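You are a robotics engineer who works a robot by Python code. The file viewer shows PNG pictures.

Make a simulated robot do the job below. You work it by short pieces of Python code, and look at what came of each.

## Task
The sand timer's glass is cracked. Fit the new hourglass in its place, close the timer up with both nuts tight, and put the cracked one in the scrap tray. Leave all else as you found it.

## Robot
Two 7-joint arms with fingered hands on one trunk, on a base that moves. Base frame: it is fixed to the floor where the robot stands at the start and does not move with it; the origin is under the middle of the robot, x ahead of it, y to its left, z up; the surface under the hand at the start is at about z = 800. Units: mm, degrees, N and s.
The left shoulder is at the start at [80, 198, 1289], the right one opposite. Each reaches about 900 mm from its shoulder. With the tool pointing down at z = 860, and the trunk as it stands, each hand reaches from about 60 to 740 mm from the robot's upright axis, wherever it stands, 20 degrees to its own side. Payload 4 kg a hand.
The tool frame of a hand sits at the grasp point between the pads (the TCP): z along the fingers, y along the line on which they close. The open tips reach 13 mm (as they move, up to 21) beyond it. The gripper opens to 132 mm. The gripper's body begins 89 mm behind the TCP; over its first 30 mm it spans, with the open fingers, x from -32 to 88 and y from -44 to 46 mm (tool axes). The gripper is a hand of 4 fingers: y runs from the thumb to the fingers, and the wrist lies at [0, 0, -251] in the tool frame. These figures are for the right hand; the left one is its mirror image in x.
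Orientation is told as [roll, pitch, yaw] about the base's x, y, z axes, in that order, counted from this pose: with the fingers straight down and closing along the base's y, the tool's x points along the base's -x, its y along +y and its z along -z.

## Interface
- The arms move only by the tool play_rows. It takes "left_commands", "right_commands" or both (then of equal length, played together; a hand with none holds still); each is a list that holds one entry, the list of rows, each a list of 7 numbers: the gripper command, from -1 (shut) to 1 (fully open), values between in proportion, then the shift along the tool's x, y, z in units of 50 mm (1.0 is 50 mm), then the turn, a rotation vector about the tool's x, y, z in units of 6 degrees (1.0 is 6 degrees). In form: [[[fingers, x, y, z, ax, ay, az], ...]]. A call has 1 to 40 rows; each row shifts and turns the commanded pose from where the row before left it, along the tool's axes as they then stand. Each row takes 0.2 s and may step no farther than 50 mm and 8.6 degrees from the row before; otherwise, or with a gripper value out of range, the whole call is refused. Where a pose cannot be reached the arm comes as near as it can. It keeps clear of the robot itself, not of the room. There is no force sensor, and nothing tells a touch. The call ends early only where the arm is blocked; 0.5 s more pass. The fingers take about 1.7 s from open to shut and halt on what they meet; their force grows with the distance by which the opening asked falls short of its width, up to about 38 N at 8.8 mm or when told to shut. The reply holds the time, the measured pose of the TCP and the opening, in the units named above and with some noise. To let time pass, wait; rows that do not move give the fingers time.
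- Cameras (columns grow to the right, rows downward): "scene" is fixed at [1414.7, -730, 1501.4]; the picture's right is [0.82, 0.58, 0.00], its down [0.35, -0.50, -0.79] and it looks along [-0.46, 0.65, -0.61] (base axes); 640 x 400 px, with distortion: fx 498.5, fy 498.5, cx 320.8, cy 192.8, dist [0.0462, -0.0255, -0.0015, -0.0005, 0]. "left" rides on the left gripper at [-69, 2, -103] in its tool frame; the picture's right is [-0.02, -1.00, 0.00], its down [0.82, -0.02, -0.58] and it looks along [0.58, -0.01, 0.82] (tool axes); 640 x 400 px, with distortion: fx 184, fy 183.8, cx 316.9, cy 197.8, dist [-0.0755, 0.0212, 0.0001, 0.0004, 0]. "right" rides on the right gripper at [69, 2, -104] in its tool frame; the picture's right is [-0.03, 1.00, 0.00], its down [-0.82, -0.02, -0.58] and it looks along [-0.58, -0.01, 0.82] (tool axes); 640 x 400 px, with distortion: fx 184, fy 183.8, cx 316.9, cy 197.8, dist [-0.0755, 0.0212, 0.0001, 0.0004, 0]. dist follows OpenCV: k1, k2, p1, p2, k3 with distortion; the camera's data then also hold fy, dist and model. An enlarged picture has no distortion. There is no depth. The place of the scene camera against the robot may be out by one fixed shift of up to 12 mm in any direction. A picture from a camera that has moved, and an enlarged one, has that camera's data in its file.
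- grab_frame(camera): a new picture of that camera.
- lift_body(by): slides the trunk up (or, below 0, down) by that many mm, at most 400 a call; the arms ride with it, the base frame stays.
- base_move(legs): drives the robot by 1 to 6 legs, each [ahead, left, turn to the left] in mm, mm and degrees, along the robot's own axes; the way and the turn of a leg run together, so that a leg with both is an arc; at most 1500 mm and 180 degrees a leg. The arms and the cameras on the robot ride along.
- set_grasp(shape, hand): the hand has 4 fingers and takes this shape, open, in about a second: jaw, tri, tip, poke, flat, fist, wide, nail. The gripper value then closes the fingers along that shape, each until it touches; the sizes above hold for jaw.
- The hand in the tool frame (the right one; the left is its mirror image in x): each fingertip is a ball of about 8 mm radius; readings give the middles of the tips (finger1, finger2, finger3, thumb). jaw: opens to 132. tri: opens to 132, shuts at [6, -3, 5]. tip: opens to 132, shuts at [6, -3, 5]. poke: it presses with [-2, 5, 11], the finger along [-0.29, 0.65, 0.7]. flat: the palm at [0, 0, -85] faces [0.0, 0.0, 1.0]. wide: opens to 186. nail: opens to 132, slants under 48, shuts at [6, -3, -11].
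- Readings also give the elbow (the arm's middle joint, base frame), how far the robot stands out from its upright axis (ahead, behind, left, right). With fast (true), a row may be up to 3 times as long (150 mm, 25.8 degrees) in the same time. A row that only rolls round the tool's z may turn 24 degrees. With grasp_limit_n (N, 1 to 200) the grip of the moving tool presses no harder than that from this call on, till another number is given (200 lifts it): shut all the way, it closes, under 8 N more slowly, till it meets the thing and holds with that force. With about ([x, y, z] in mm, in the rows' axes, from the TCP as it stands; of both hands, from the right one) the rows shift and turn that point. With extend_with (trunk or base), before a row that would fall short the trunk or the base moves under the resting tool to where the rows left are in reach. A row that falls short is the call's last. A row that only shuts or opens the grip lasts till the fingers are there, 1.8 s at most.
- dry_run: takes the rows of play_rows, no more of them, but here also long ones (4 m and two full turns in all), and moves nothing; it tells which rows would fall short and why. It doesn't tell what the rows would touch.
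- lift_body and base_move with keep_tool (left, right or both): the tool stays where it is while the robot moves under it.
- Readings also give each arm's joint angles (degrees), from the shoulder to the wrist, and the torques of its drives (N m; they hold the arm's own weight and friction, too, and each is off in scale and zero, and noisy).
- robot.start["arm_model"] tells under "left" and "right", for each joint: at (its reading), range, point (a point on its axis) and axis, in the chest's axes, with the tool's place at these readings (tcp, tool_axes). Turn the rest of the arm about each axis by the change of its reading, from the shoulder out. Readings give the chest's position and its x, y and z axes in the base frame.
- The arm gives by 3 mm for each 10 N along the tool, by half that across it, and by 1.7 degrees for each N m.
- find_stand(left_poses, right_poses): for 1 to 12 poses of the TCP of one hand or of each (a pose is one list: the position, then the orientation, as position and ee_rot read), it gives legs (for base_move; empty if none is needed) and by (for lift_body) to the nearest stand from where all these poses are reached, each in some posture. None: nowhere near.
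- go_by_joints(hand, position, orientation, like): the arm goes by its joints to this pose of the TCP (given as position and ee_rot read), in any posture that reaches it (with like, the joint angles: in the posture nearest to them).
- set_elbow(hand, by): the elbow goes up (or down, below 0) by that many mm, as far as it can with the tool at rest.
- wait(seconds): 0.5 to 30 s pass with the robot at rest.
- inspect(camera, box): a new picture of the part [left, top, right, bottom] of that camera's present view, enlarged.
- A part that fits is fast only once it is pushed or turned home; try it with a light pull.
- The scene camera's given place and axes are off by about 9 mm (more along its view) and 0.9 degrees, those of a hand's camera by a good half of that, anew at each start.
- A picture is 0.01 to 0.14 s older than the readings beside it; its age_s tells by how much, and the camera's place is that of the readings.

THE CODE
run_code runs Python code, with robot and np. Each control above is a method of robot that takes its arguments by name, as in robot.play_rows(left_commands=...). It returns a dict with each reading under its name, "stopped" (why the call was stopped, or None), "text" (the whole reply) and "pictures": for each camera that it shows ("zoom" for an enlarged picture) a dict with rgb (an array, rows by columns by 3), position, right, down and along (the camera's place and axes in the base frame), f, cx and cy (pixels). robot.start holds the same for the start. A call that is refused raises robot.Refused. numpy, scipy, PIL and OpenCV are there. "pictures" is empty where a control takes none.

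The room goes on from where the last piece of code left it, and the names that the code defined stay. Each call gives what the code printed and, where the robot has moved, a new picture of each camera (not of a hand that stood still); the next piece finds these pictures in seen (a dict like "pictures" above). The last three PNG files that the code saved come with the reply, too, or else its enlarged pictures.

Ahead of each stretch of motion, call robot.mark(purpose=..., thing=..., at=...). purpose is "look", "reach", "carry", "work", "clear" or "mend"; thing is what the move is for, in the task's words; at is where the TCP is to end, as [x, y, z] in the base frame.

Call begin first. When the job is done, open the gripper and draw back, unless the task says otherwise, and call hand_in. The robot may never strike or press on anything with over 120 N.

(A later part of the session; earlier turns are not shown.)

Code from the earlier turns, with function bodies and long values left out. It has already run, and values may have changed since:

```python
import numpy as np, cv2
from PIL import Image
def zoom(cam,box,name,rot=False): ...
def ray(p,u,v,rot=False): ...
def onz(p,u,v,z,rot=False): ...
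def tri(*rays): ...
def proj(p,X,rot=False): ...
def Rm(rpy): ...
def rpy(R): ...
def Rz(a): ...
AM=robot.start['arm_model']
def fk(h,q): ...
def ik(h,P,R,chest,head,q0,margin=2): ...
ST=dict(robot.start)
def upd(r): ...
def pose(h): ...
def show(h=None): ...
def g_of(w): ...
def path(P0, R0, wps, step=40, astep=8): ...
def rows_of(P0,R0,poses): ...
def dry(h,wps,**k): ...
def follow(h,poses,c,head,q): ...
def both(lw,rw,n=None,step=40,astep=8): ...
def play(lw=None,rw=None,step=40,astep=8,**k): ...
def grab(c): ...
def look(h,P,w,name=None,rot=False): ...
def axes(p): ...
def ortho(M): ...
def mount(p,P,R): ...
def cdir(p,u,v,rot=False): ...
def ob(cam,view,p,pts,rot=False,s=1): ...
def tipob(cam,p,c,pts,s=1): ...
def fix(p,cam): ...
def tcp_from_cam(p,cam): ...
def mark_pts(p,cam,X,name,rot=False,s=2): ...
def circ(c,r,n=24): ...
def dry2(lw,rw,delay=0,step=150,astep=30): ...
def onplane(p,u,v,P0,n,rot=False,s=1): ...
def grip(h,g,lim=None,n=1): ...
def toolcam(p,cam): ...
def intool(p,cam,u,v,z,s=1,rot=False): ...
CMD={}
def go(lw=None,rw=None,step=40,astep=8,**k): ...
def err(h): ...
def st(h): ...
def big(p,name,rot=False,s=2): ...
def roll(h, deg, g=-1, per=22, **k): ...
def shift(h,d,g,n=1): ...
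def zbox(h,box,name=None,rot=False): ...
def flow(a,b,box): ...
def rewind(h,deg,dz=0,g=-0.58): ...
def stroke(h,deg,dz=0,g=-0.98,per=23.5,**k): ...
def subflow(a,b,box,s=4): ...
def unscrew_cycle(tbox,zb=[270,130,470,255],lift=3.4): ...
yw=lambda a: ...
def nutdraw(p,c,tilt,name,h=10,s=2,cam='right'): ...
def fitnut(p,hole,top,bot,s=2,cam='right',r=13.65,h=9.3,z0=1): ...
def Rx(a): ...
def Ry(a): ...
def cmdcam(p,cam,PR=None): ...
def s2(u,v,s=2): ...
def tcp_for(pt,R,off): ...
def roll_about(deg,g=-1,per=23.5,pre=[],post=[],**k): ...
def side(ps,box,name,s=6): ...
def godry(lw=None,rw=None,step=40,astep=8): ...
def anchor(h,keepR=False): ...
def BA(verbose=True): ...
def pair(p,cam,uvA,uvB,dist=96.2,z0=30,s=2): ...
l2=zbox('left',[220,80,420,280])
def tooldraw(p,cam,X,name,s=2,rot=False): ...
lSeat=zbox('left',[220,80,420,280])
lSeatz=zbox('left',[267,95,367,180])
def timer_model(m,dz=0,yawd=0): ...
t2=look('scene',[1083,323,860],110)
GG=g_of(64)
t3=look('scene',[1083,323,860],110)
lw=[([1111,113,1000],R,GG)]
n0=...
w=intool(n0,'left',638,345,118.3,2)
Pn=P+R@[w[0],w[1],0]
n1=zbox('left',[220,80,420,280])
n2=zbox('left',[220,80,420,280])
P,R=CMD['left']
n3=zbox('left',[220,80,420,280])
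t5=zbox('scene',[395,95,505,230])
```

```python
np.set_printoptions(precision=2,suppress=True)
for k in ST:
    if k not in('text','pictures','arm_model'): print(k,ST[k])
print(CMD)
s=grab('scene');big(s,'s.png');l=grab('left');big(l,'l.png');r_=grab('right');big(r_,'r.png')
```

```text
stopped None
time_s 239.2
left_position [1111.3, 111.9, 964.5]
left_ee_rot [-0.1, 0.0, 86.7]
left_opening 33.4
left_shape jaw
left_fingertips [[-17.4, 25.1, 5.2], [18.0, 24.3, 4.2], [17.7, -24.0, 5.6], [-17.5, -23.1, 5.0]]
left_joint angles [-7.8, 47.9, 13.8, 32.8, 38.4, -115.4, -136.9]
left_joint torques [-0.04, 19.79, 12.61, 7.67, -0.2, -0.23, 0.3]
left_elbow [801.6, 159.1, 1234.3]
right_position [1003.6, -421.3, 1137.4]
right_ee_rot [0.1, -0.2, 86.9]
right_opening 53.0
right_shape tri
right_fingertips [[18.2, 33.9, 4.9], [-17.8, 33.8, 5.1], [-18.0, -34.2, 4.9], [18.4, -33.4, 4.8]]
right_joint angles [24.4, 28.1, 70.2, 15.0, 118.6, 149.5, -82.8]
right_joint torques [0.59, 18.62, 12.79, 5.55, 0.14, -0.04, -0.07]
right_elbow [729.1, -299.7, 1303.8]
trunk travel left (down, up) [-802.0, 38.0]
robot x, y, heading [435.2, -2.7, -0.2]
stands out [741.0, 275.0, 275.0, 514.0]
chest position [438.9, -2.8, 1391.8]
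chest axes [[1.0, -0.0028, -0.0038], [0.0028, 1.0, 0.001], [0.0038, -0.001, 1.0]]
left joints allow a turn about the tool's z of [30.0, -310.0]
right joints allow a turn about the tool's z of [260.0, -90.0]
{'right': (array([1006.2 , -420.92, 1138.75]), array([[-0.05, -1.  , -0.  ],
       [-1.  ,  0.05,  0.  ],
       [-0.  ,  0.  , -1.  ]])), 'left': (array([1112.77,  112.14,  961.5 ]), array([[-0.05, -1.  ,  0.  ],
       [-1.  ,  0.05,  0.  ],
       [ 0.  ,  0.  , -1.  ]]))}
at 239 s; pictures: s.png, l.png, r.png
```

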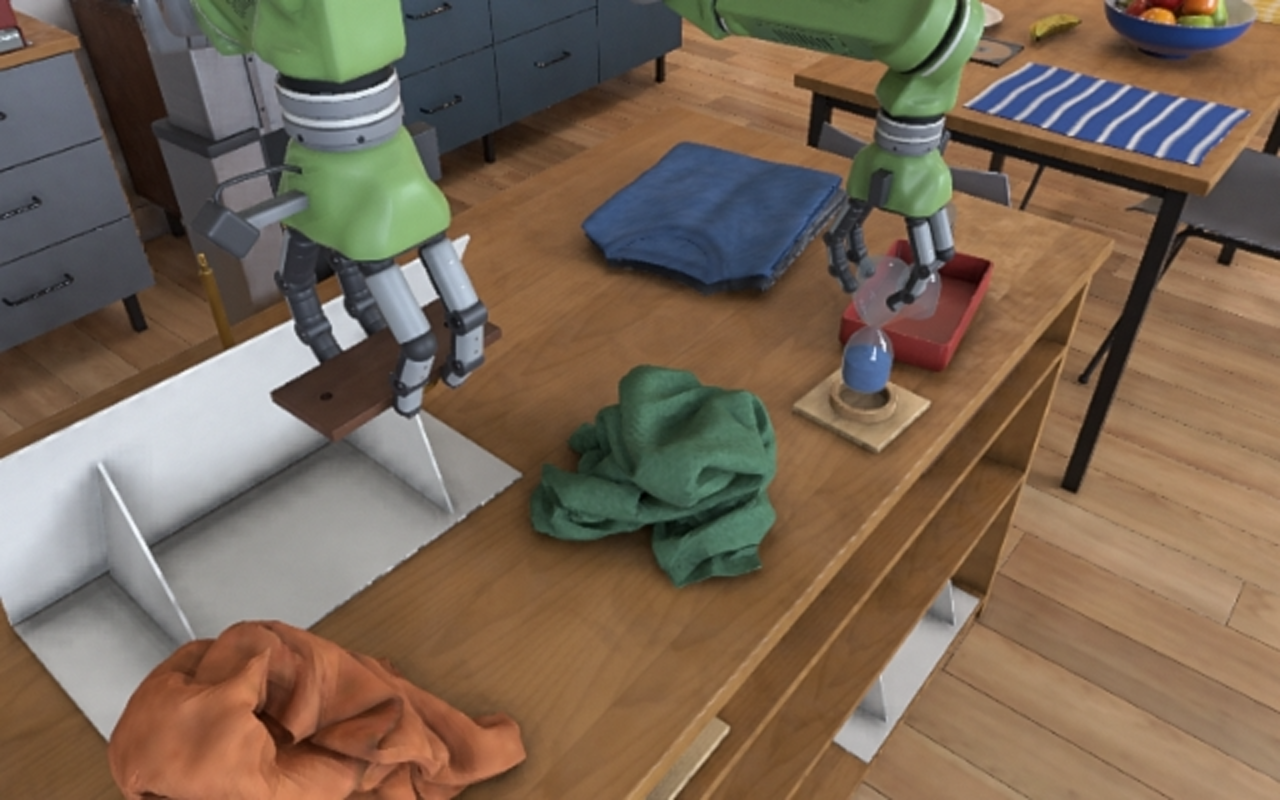

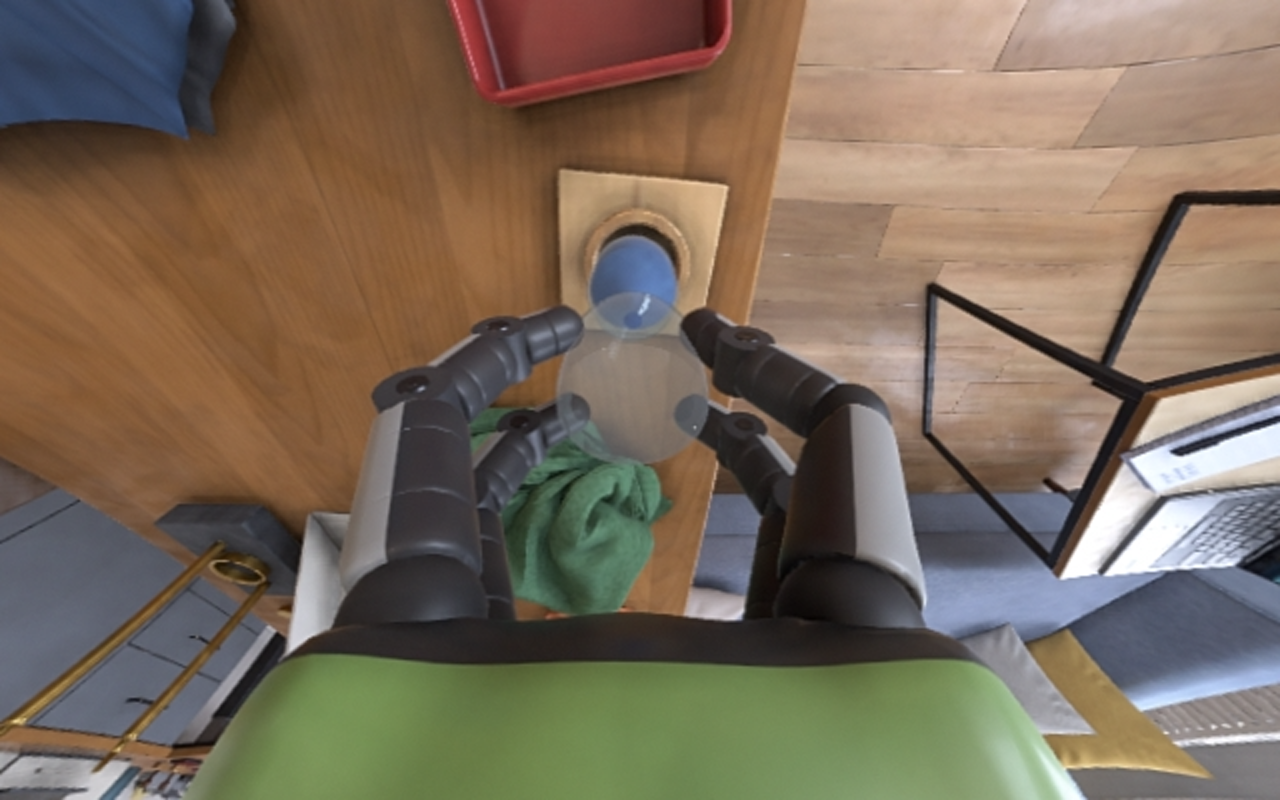

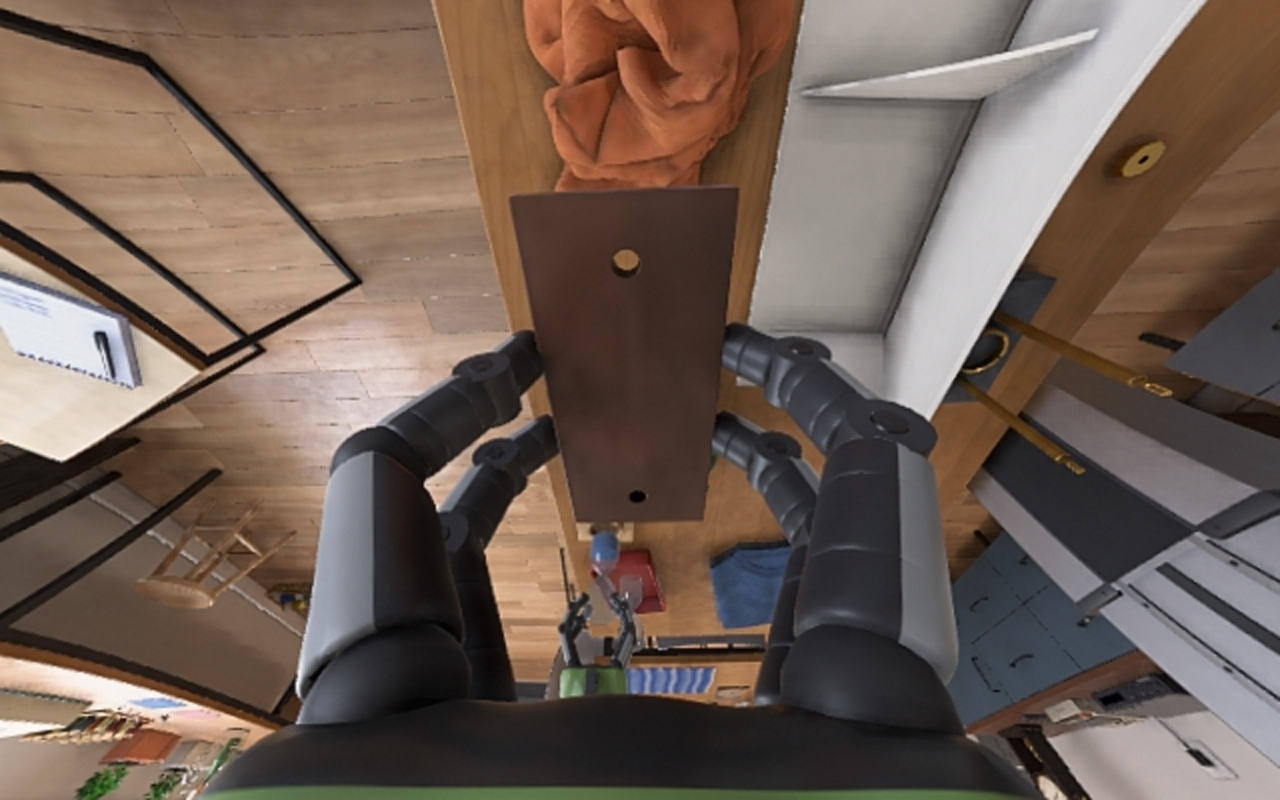

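```python
print(AM['left']['range'],AM['right']['range'])
Rp=Rm([0,-58,-3.1])@Rz(180)
qL=np.array(ST['left_joint angles']);qR=np.array(ST['right_joint angles'])
for bx,by in [(145,0),(100,-40),(100,-80),(60,-60),(60,-100),(30,-80),(0,-100),(0,0)]:
    ch=np.array([bx+4,by,1390.])
    out=[]
    for P in [(576,-244,962),(576,-244,1037),(638,-246,1040)]:
        q,e=ik('left',P,yw(87),ch,0,np.array([-30,50,14,20,38,-115,-85.]));out.append((round(e,1)))
    qg=q
    q,e=ik('left',(583,-242.8,897),Rp,ch,0,np.array([-30,50,14,40,38,-90,8.]));out.append(round(e,1));qs=q
    for P in [(578.6,-195.8,1008),(573.8,-291.8,1008),(565,-440.5,815),(489.5,-440.3,815)]:
        q,e=ik('right',P,yw(30),ch,0,qR);out.append(round(e,1))
    print((bx,by),out,qg.round(),qs.round())
```

```text
[[-107.0, 107.0], [-66.0, 124.0], [-26.0, 95.0], [2.0, 147.0], [-164.0, 164.0], [-164.0, 164.0], [-172.0, 172.0]] [[-107.0, 107.0], [-66.0, 124.0], [-26.0, 95.0], [2.0, 147.0], [-164.0, 164.0], [-164.0, 164.0], [-172.0, 172.0]]
(145, 0) [np.float64(0.0), np.float64(0.0), np.float64(0.0), np.float64(0.0), np.float64(0.0), np.float64(0.0), np.float64(0.0), np.float64(0.0)] [ -47.   49.   26.   25.   44. -125.  -92.] [-72.  17.   8.  61. -34. -82.  16.]
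(100, -40) [np.float64(0.0), np.float64(0.0), np.float64(0.0), np.float64(0.0), np.float64(0.0), np.float64(0.0), np.float64(0.0), np.float64(0.0)] [ -41.   51.   23.   25.   43. -124.  -98.] [-64.  12.   8.  66. -34. -76.   8.]
(100, -80) [np.float64(0.0), np.float64(0.0), np.float64(0.0), np.float64(0.0), np.float64(0.0), np.float64(0.0), np.float64(0.0), np.float64(0.0)] [ -39.   40.   35.   30.   48. -132.  -96.] [-62.   5.   9.  75. -33. -75.   4.]
(60, -60) [np.float64(0.0), np.float64(0.0), np.float64(0.0), np.float64(0.0), np.float64(0.0), np.float64(0.0), np.float64(0.0), np.float64(0.0)] [ -38.   62.   11.   21.   39. -117. -106.] [-58.  13.   8.  66. -35. -70.   2.]
(60, -100) [np.float64(0.0), np.float64(0.0), np.float64(0.0), np.float64(0.0), np.float64(0.0), np.float64(0.0), np.float64(0.0), np.float64(0.0)] [ -35.   49.   25.   27.   45. -126. -104.] [-55.   6.   9.  74. -33. -68.  -3.]
(30, -80) [np.float64(0.0), np.float64(0.0), np.float64(0.5), np.float64(0.0), np.float64(0.0), np.float64(0.0), np.float64(0.0), np.float64(0.0)] [ -35.   81.  -12.   19.   34. -107. -114.] [-54.  13.   7.  66. -35. -65.  -3.]
(0, -100) [np.float64(0.0), np.float64(0.0), np.float64(11.3), np.float64(0.0), np.float64(0.0), np.float64(0.0), np.float64(0.0), np.float64(0.0)] [ -32.   81.  -12.   19.   33. -105. -118.] [-49.  14.   7.  66. -35. -60.  -8.]
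(0, 0) [np.float64(30.6), np.float64(18.4), np.float64(55.4), np.float64(0.0), np.float64(0.0), np.float64(0.0), np.float64(0.0), np.float64(0.0)] [ -39.   81.  -12.   19.   30.  -98. -114.] [-56.  38.  -2.  39. -45. -60.   9.]
at 239 s; pictures: none, as the robot has not moved
```

```python
def seqtest(bx,by,verbose=False):
    off=np.array([435.2-bx,-2.7-by,0]);o=lambda *p:np.array(p,float)+off
    Pr=CMD['right'][0];R87=yw(87)
    L=[(CMD['left'][0]+[-40,-20,76],R87),(o(690,-130,1040),R87),(o(638,-246,1040),R87),(o(576,-245,1037),R87),(o(576,-245,962),R87),(o(576,-245,1040),R87),(o(520,-40,1040),R87),
       (o(460,-40,915),Rp),(o(460,-40,915),Rp),(o(500,-240,910),Rp),(o(583,-242.8,897),Rp)]
    Rr=[(Pr,R87)]*7+[(o(576,-244,1030),R87),(o(576,-244,992),R87),(o(576,-244,1030),R87),(o(565,-440,1030),R87)]
    ex=[(o(565,-440,815),R87),(o(565,-440,1030),R87),(o(578.6,-195.8,1030),R87),(o(578.6,-195.8,1008),yw(190)),(o(578.6,-195.8,1008),yw(30)),(o(578.6,-195.8,1008),yw(-130)),(o(578.6,-195.8,1030),yw(30)),(o(489,-440,1030),R87),(o(489,-440,815),R87)]
    Rr+=ex;L+=[L[-1]]*len(ex)
    rl=rows_of(*CMD['left'],[(a,b,-1) for a,b in L]);rr=rows_of(*CMD['right'],[(a,b,-1) for a,b in Rr])
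    try:
        r=robot.dry_run(left_commands=[rl],right_commands=[rr]);print((bx,by),r['text'][:700])
    except robot.Refused as e:print(e)
for b in [(145,0),(110,-30),(100,-50),(70,-60)]:seqtest(*b);print()
```

```text
(145, 0) right hand would fall short: row 19 (row 19: the arm would meet the robot's body; short by 212.0 mm and 47.0 degrees; another posture of the arm reaches the last pose; with extend_with the robot looks for a place from which the rows are in reach)
left fingertips at the last pose, as now bent (base frame): [[864.0, -270.0, 881.0], [883.0, -271.0, 912.0], [886.0, -222.0, 911.0], [867.0, -222.0, 881.0]]
right fingertips at the last pose, as now bent (base frame): [[743.0, -459.0, 809.0], [745.0, -423.0, 809.0], [813.0, -427.0, 809.0], [811.0, -463.0, 809.0]]

(110, -30) every row is in reach
left fingertips at the last pose, as now bent (base frame): [[899.0, -240.0, 881.0], [918.0, -241.0, 912.0], [921.0, -192.0, 911.0], [902.0, -192.0, 881.0]]
right fingertips at the last pose, as now bent (base frame): [[778.0, -429.0, 809.0], [780.0, -393.0, 809.0], [848.0, -397.0, 809.0], [846.0, -433.0, 809.0]]

(100, -50) every row is in reach
left fingertips at the last pose, as now bent (base frame): [[909.0, -220.0, 881.0], [928.0, -221.0, 911.0], [931.0, -172.0, 911.0], [912.0, -172.0, 881.0]]
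right fingertips at the last pose, as now bent (base frame): [[788.0, -409.0, 809.0], [790.0, -373.0, 809.0], [858.0, -377.0, 809.0], [856.0, -413.0, 809.0]]

(70, -60) every row is in reach
left fingertips at the last pose, as now bent (base frame): [[939.0, -210.0, 881.0], [958.0, -211.0, 912.0], [961.0, -162.0, 911.0], [942.0, -162.0, 881.0]]
right fingertips at the last pose, as now bent (base frame): [[818.0, -399.0, 809.0], [820.0, -363.0, 809.0], [888.0, -367.0, 809.0], [886.0, -403.0, 809.0]]
at 239 s; pictures: scene
```

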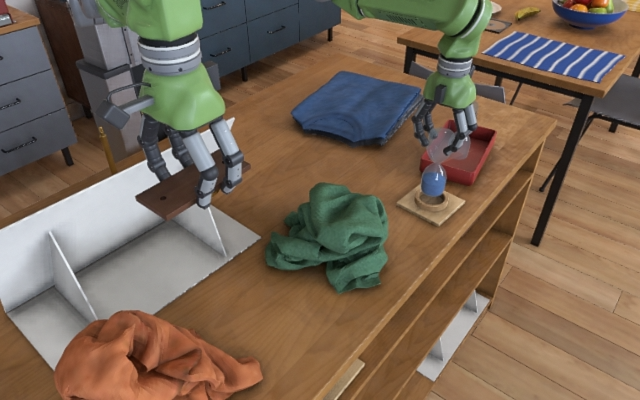

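```python
robot.mark(purpose='carry',thing='new hourglass',at=[576,-244,962])
P,R=CMD['left']
go(lw=[(P+[0,0,30],R,-1),(P+[-30,-25,80],R,-1)],step=30)
print(pose('left')[0],ST['left_opening'])
r=robot.base_move(legs=[[-345,-53,0.2]]);upd(r);print(r['stopped'],ST['robot x, y, heading'],ST['chest position'],ST['left_opening'],ST['right_opening'])
anchor('left');anchor('right')
big(grab('scene'),'s.png');big(grab('left'),'l.png');big(grab('right'),'r.png')
```

```text
[1080.6   88.4 1046.3] 33.4
None [94.1, -56.2, -0.1] [96.6, -54.0, 1391.4] 33.4 53.0
left anchor [ 738.4   34.5 1047. ] [ 740.65   36.09 1048.75] [-0.28  0.1  86.88]
right anchor [ 661.7 -475.8 1139.4] [ 662.78 -474.84 1139.19] [ 0.02 -0.13 86.74]
at 243 s; pictures: scene, right, left, s.png, l.png, r.png
```

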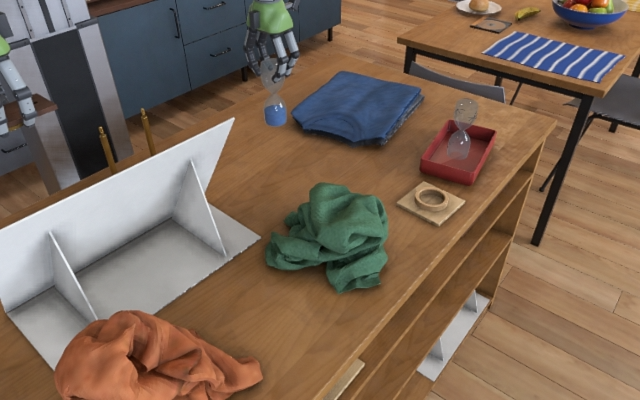

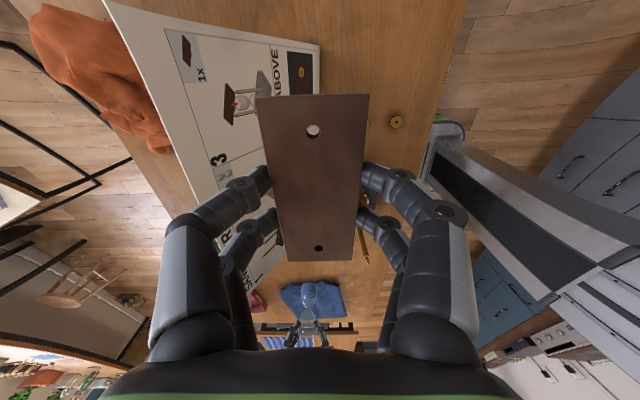

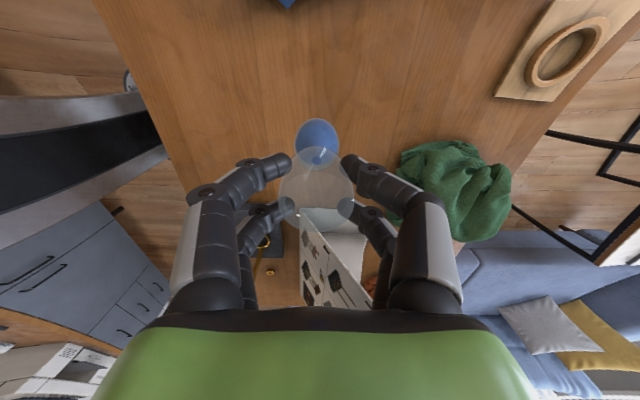

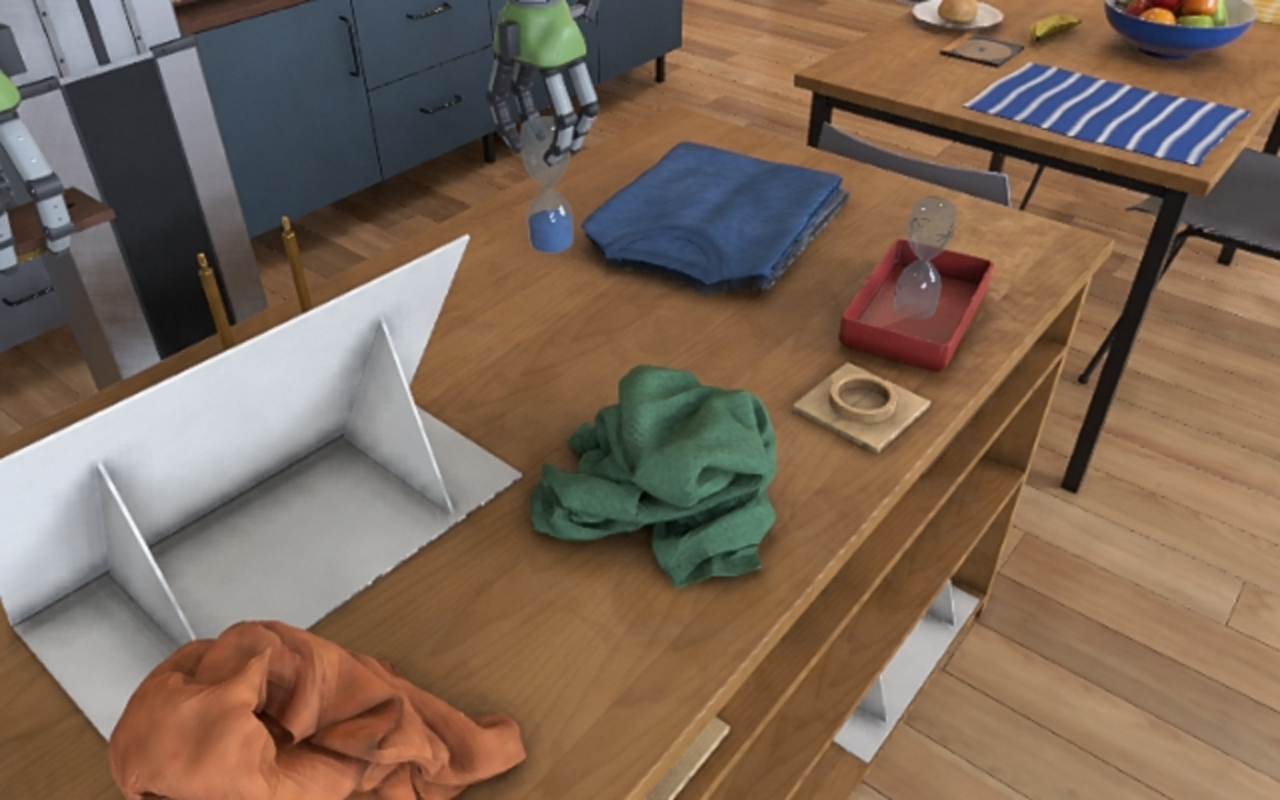

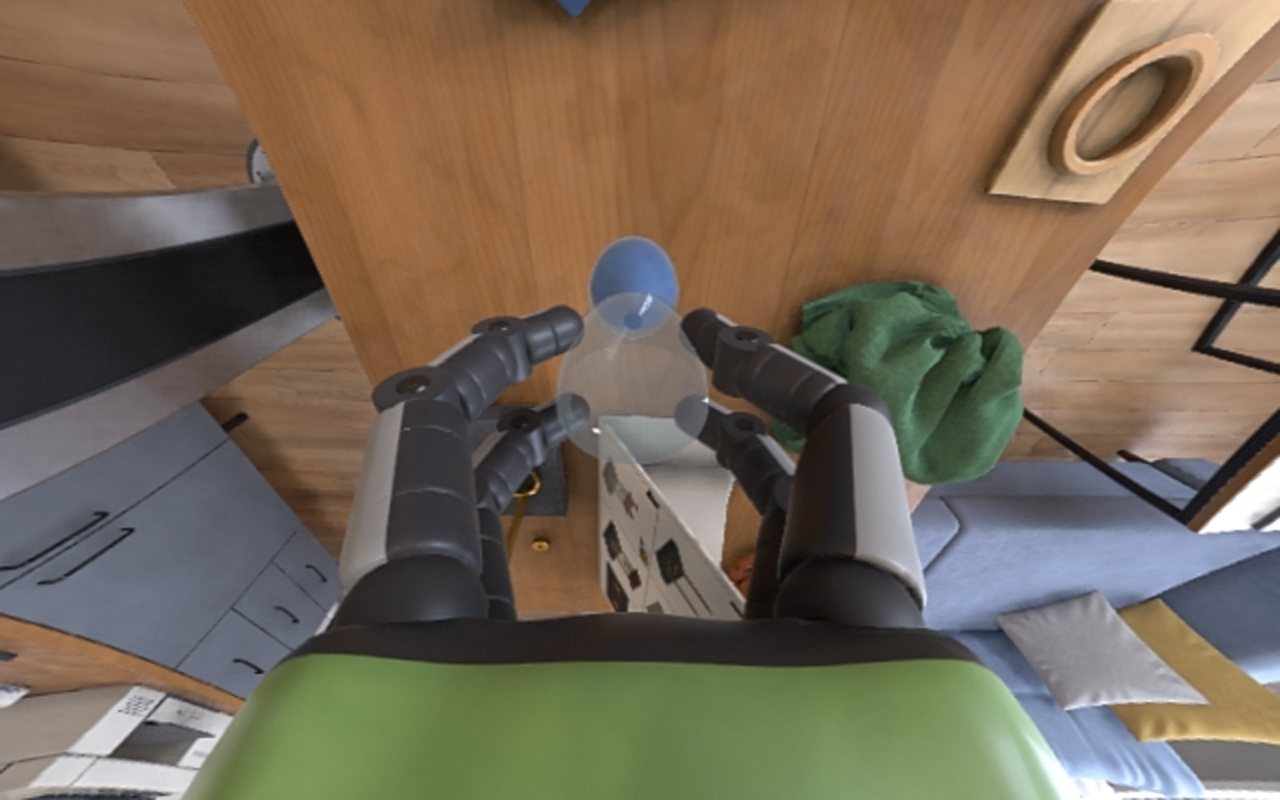

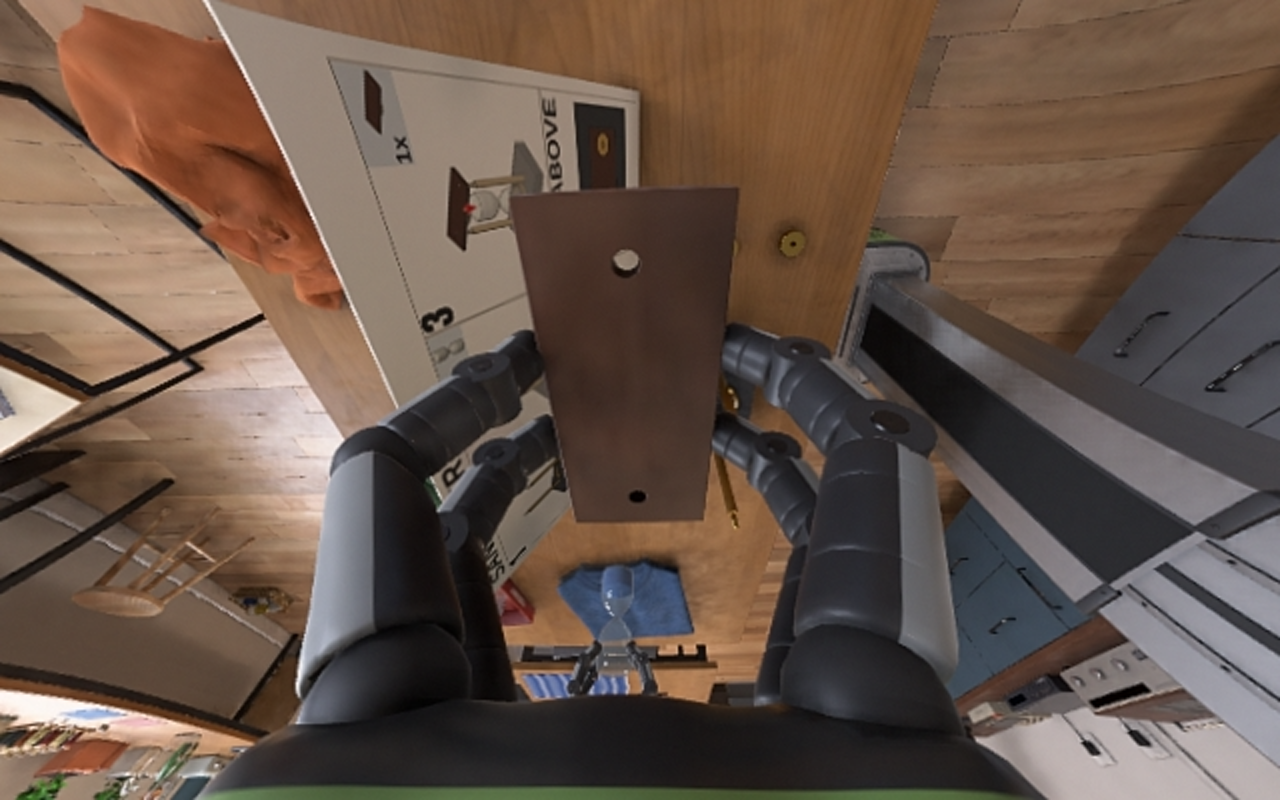

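```python
p=grab('right');print('nutB',onz(fix(p,'right'),*s2(792,243),813.5), onz(cmdcam(p,'right'),*s2(792,243),813.5))
p=grab('left');print('nutA',onz(fix(p,'left'),*s2(541,544),813.5), onz(cmdcam(p,'left'),*s2(541,544),813.5))
R87=yw(87)
W=[((685,-130,1040),R87,-1),((650,-215,1038),R87,-1),((625,-243,1036),R87,-1),((576,-244,1034),R87,-1),((576,-244,1000),R87,-1)]
godry(lw=W,step=30)
print(CMD['left'])
```

```text
nutB [ 489.93 -441.82  813.5 ] [ 489.46 -442.63  813.5 ]
nutA [ 567.29 -433.61  813.5 ] [ 565.56 -433.03  813.5 ]
16 ok
(array([ 739.53,   35.29, 1047.88]), array([[-0.05, -1.  ,  0.  ],
       [-1.  ,  0.05, -0.  ],
       [ 0.  , -0.  , -1.  ]]))
at 243 s; pictures: scene
```

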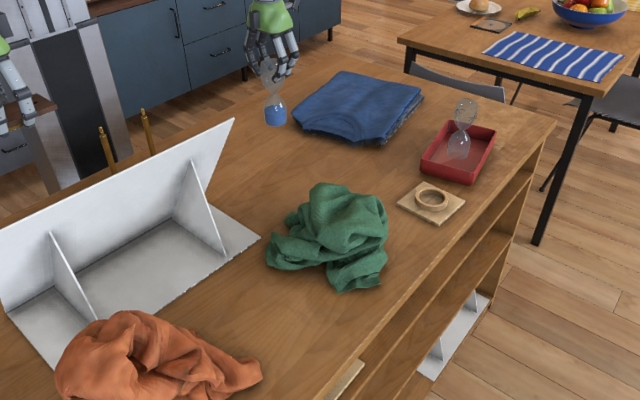

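```python
go(lw=W,step=30)
print(pose('left')[0],ST['left_ee_rot'],ST['left_opening'],ST['left_joint angles'],ST['left_joint torques'],ST['chest position'])
pL=grab('left');big(pL,'l.png')
z1=zbox('left',[220,80,420,280]);big(z1,'lz.png')
zs=look('scene',[576,-244,990],120,'sz.png')
```

```text
[ 577.6 -247.4  997. ] [0.3, 0.0, 86.8] 33.3 [-44.0, 29.2, 38.8, 35.9, 48.0, -131.1, -91.1] [-0.28, 17.83, 13.43, 7.93, -0.26, -0.25, 0.29] [99.4, -56.1, 1388.3]
at 247 s; pictures: scene, right, left, l.png, lz.png, sz.png
```

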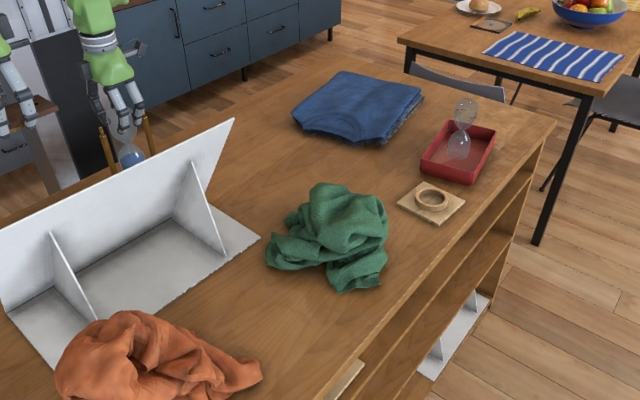

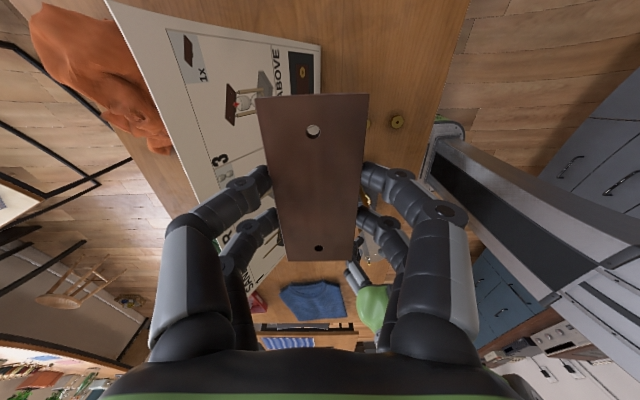

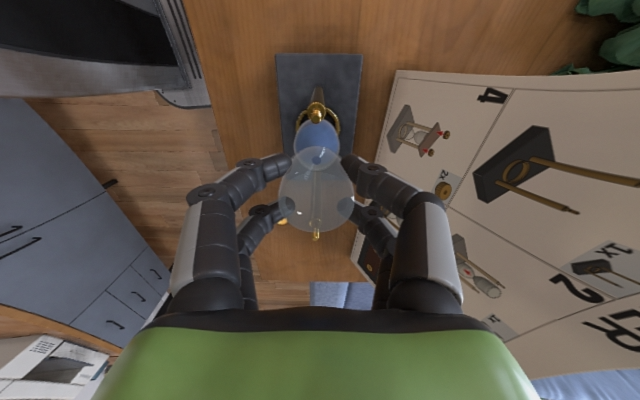

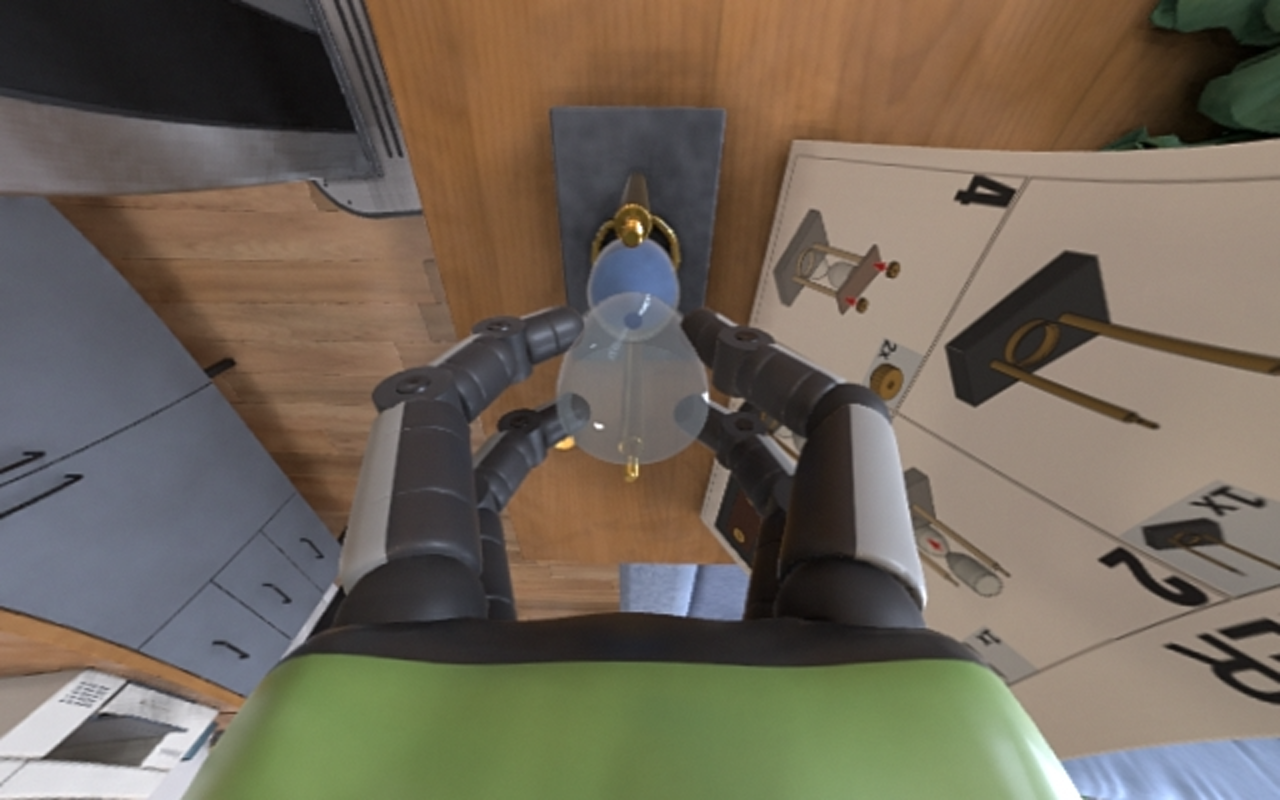

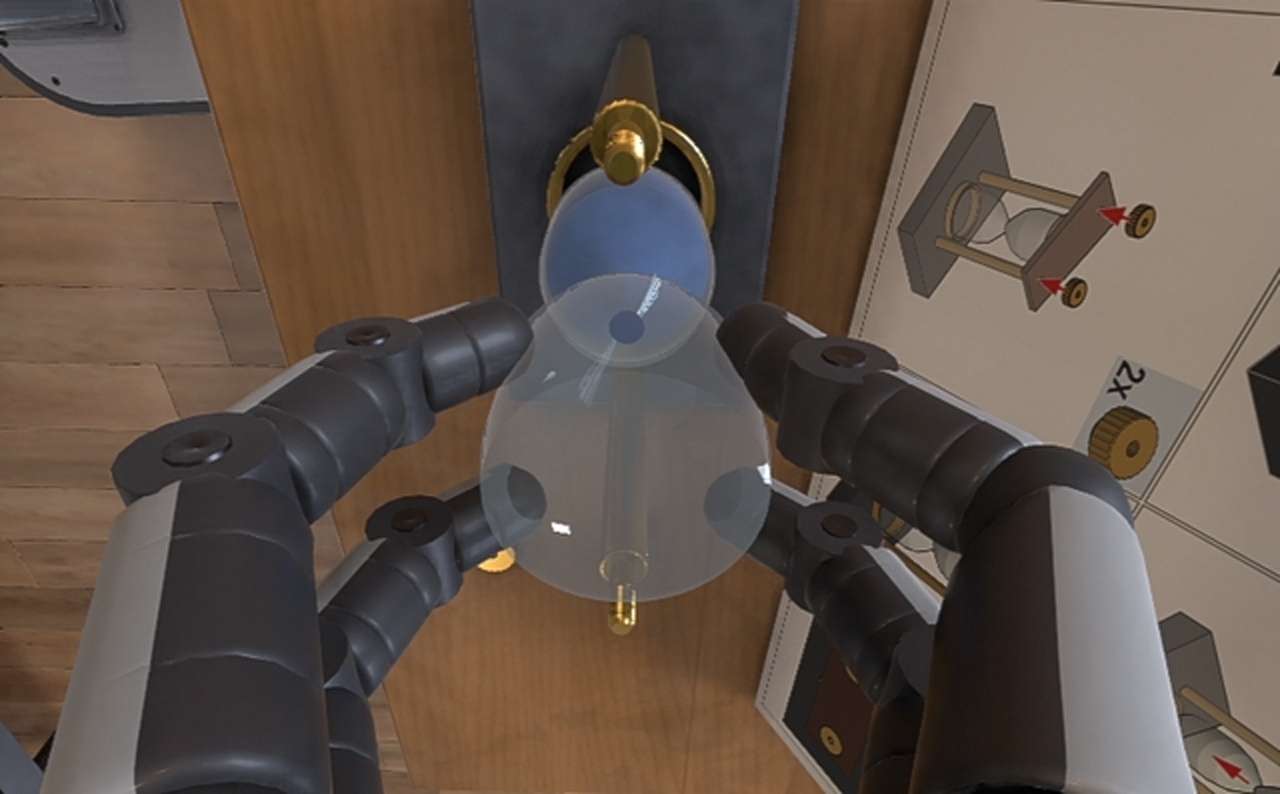

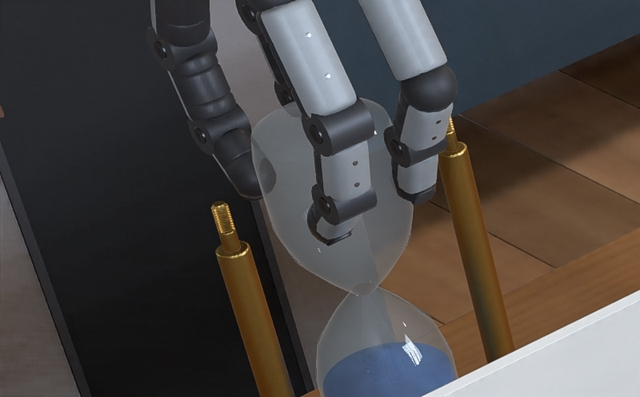

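```python
A,B=pair(z1,'left',(626.5,134),(624,567),z0=14);print(A,B,(A+B)/2)
m=(A+B)/2
tooldraw(z1,'left',timer_model(m),'a.png')
tooldraw(lSeat,'left',timer_model([0,0,-20.6]),'b.png')
z1z=zbox('left',[267,95,367,180])
side([lSeatz,z1z],None,'c.png',1) if False else None
a=Image.fromarray(lSeatz['rgb']);b=Image.fromarray(z1z['rgb']);im=Image.new('RGB',(a.width+b.width,a.height));im.paste(a,(0,0));im.paste(b,(a.width,0));im.save('c.png')
```

```text
[-50.92   0.74  14.91] [45.28  0.15 14.91] [-2.82  0.44 14.91]
at 247 s; pictures: a.png, b.png, c.png
```

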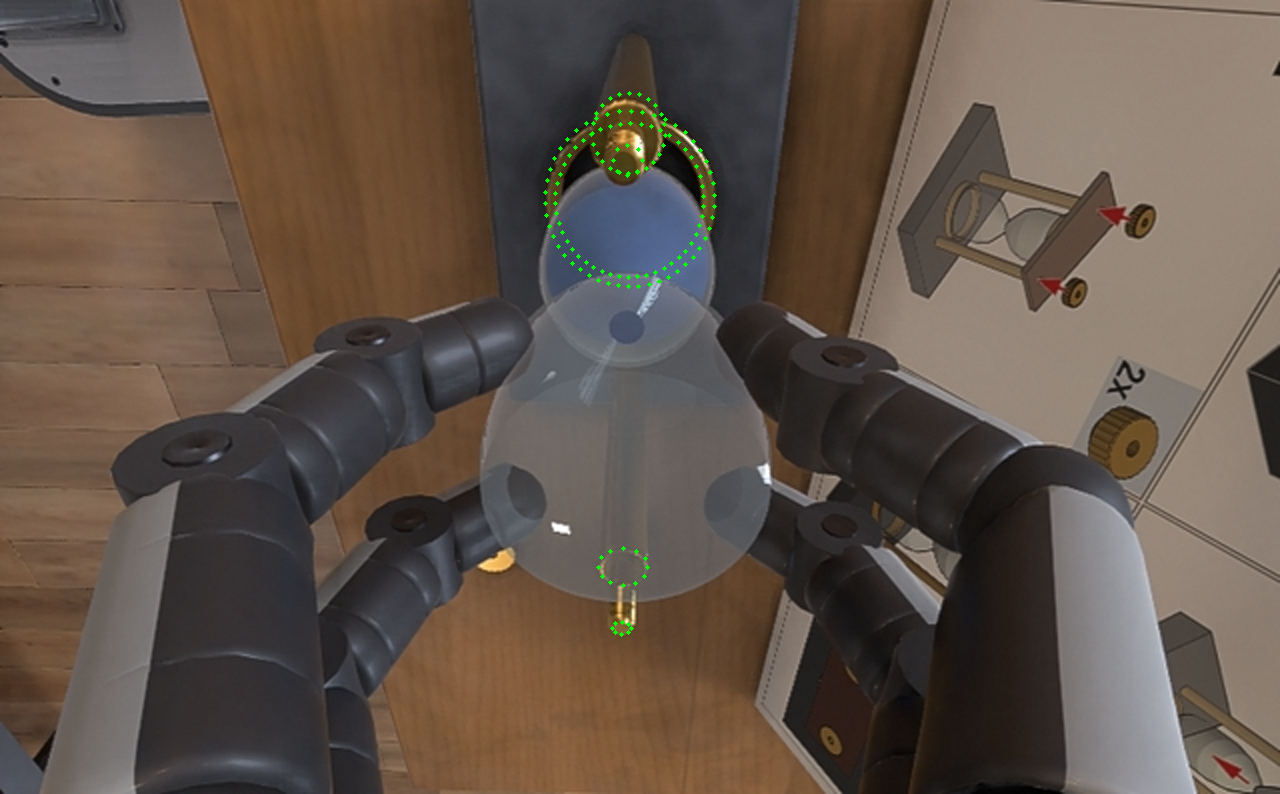

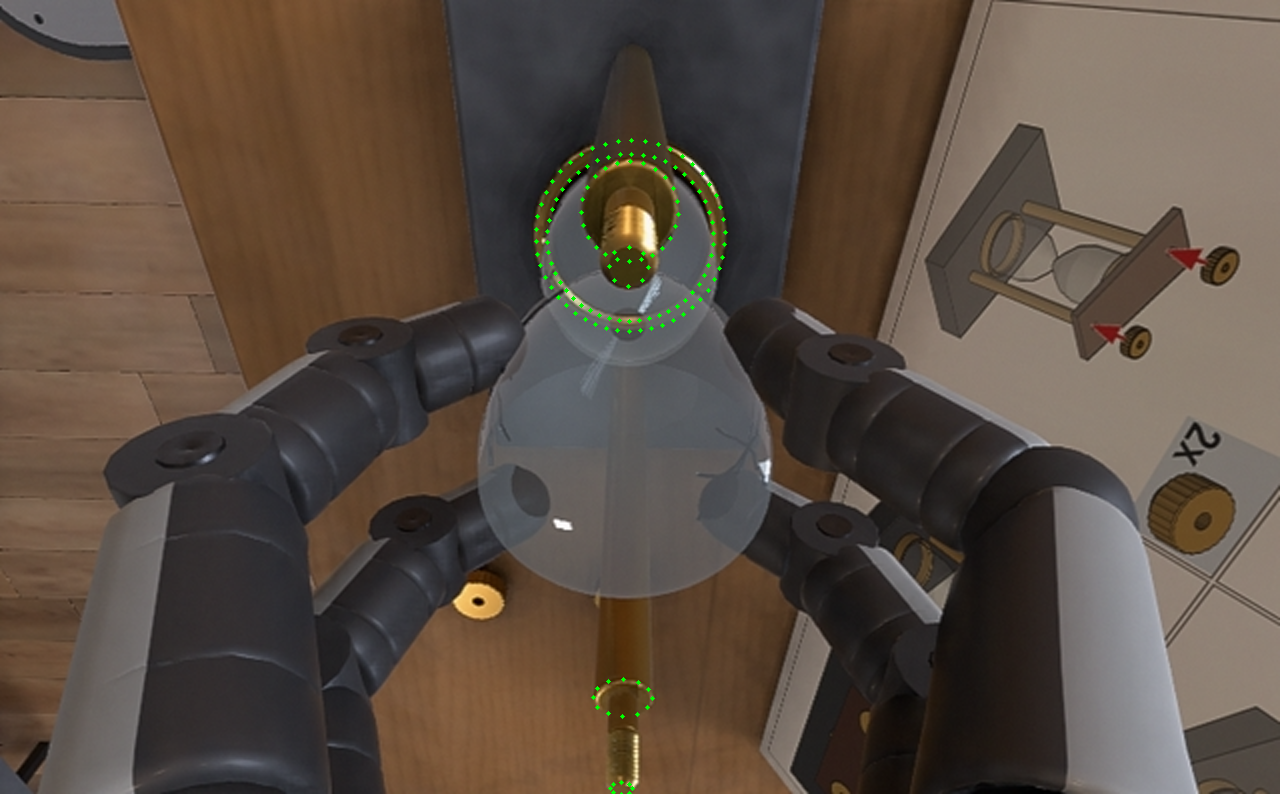

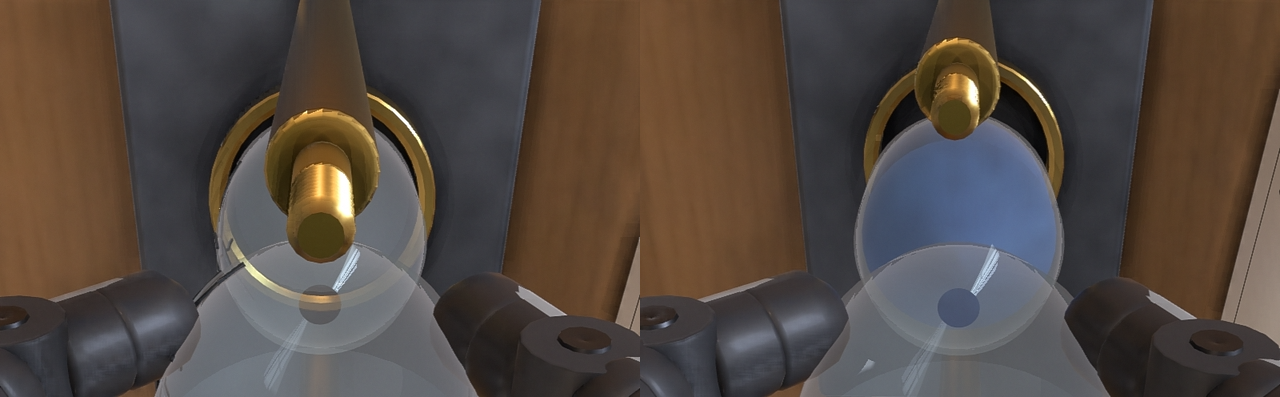

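```python
P,R=CMD['left']
go(lw=[(P+R@[-3.2,0.3,20],R,-1,2)])
print(pose('left')[0],ST['left_ee_rot'],ST['left_opening'],ST['left_joint torques'])
z1=zbox('left',[220,80,420,280]);tooldraw(z1,'left',timer_model([0.4,0,-5.1]),'a.png')
z1z=zbox('left',[267,95,367,180]);tooldraw(z1z,'left',timer_model([0.4,0,-5.1]),'b.png')
tooldraw(lSeatz,'left',timer_model([0,0,-20.6]),'c.png')
```

```text
[ 577.3 -242.   977.9] [0.4, 0.0, 86.7] 33.3 [-0.12, 17.33, 13.46, 7.37, -0.17, -0.27, 0.31]
at 248 s; pictures: scene, left, a.png, b.png, c.png
```

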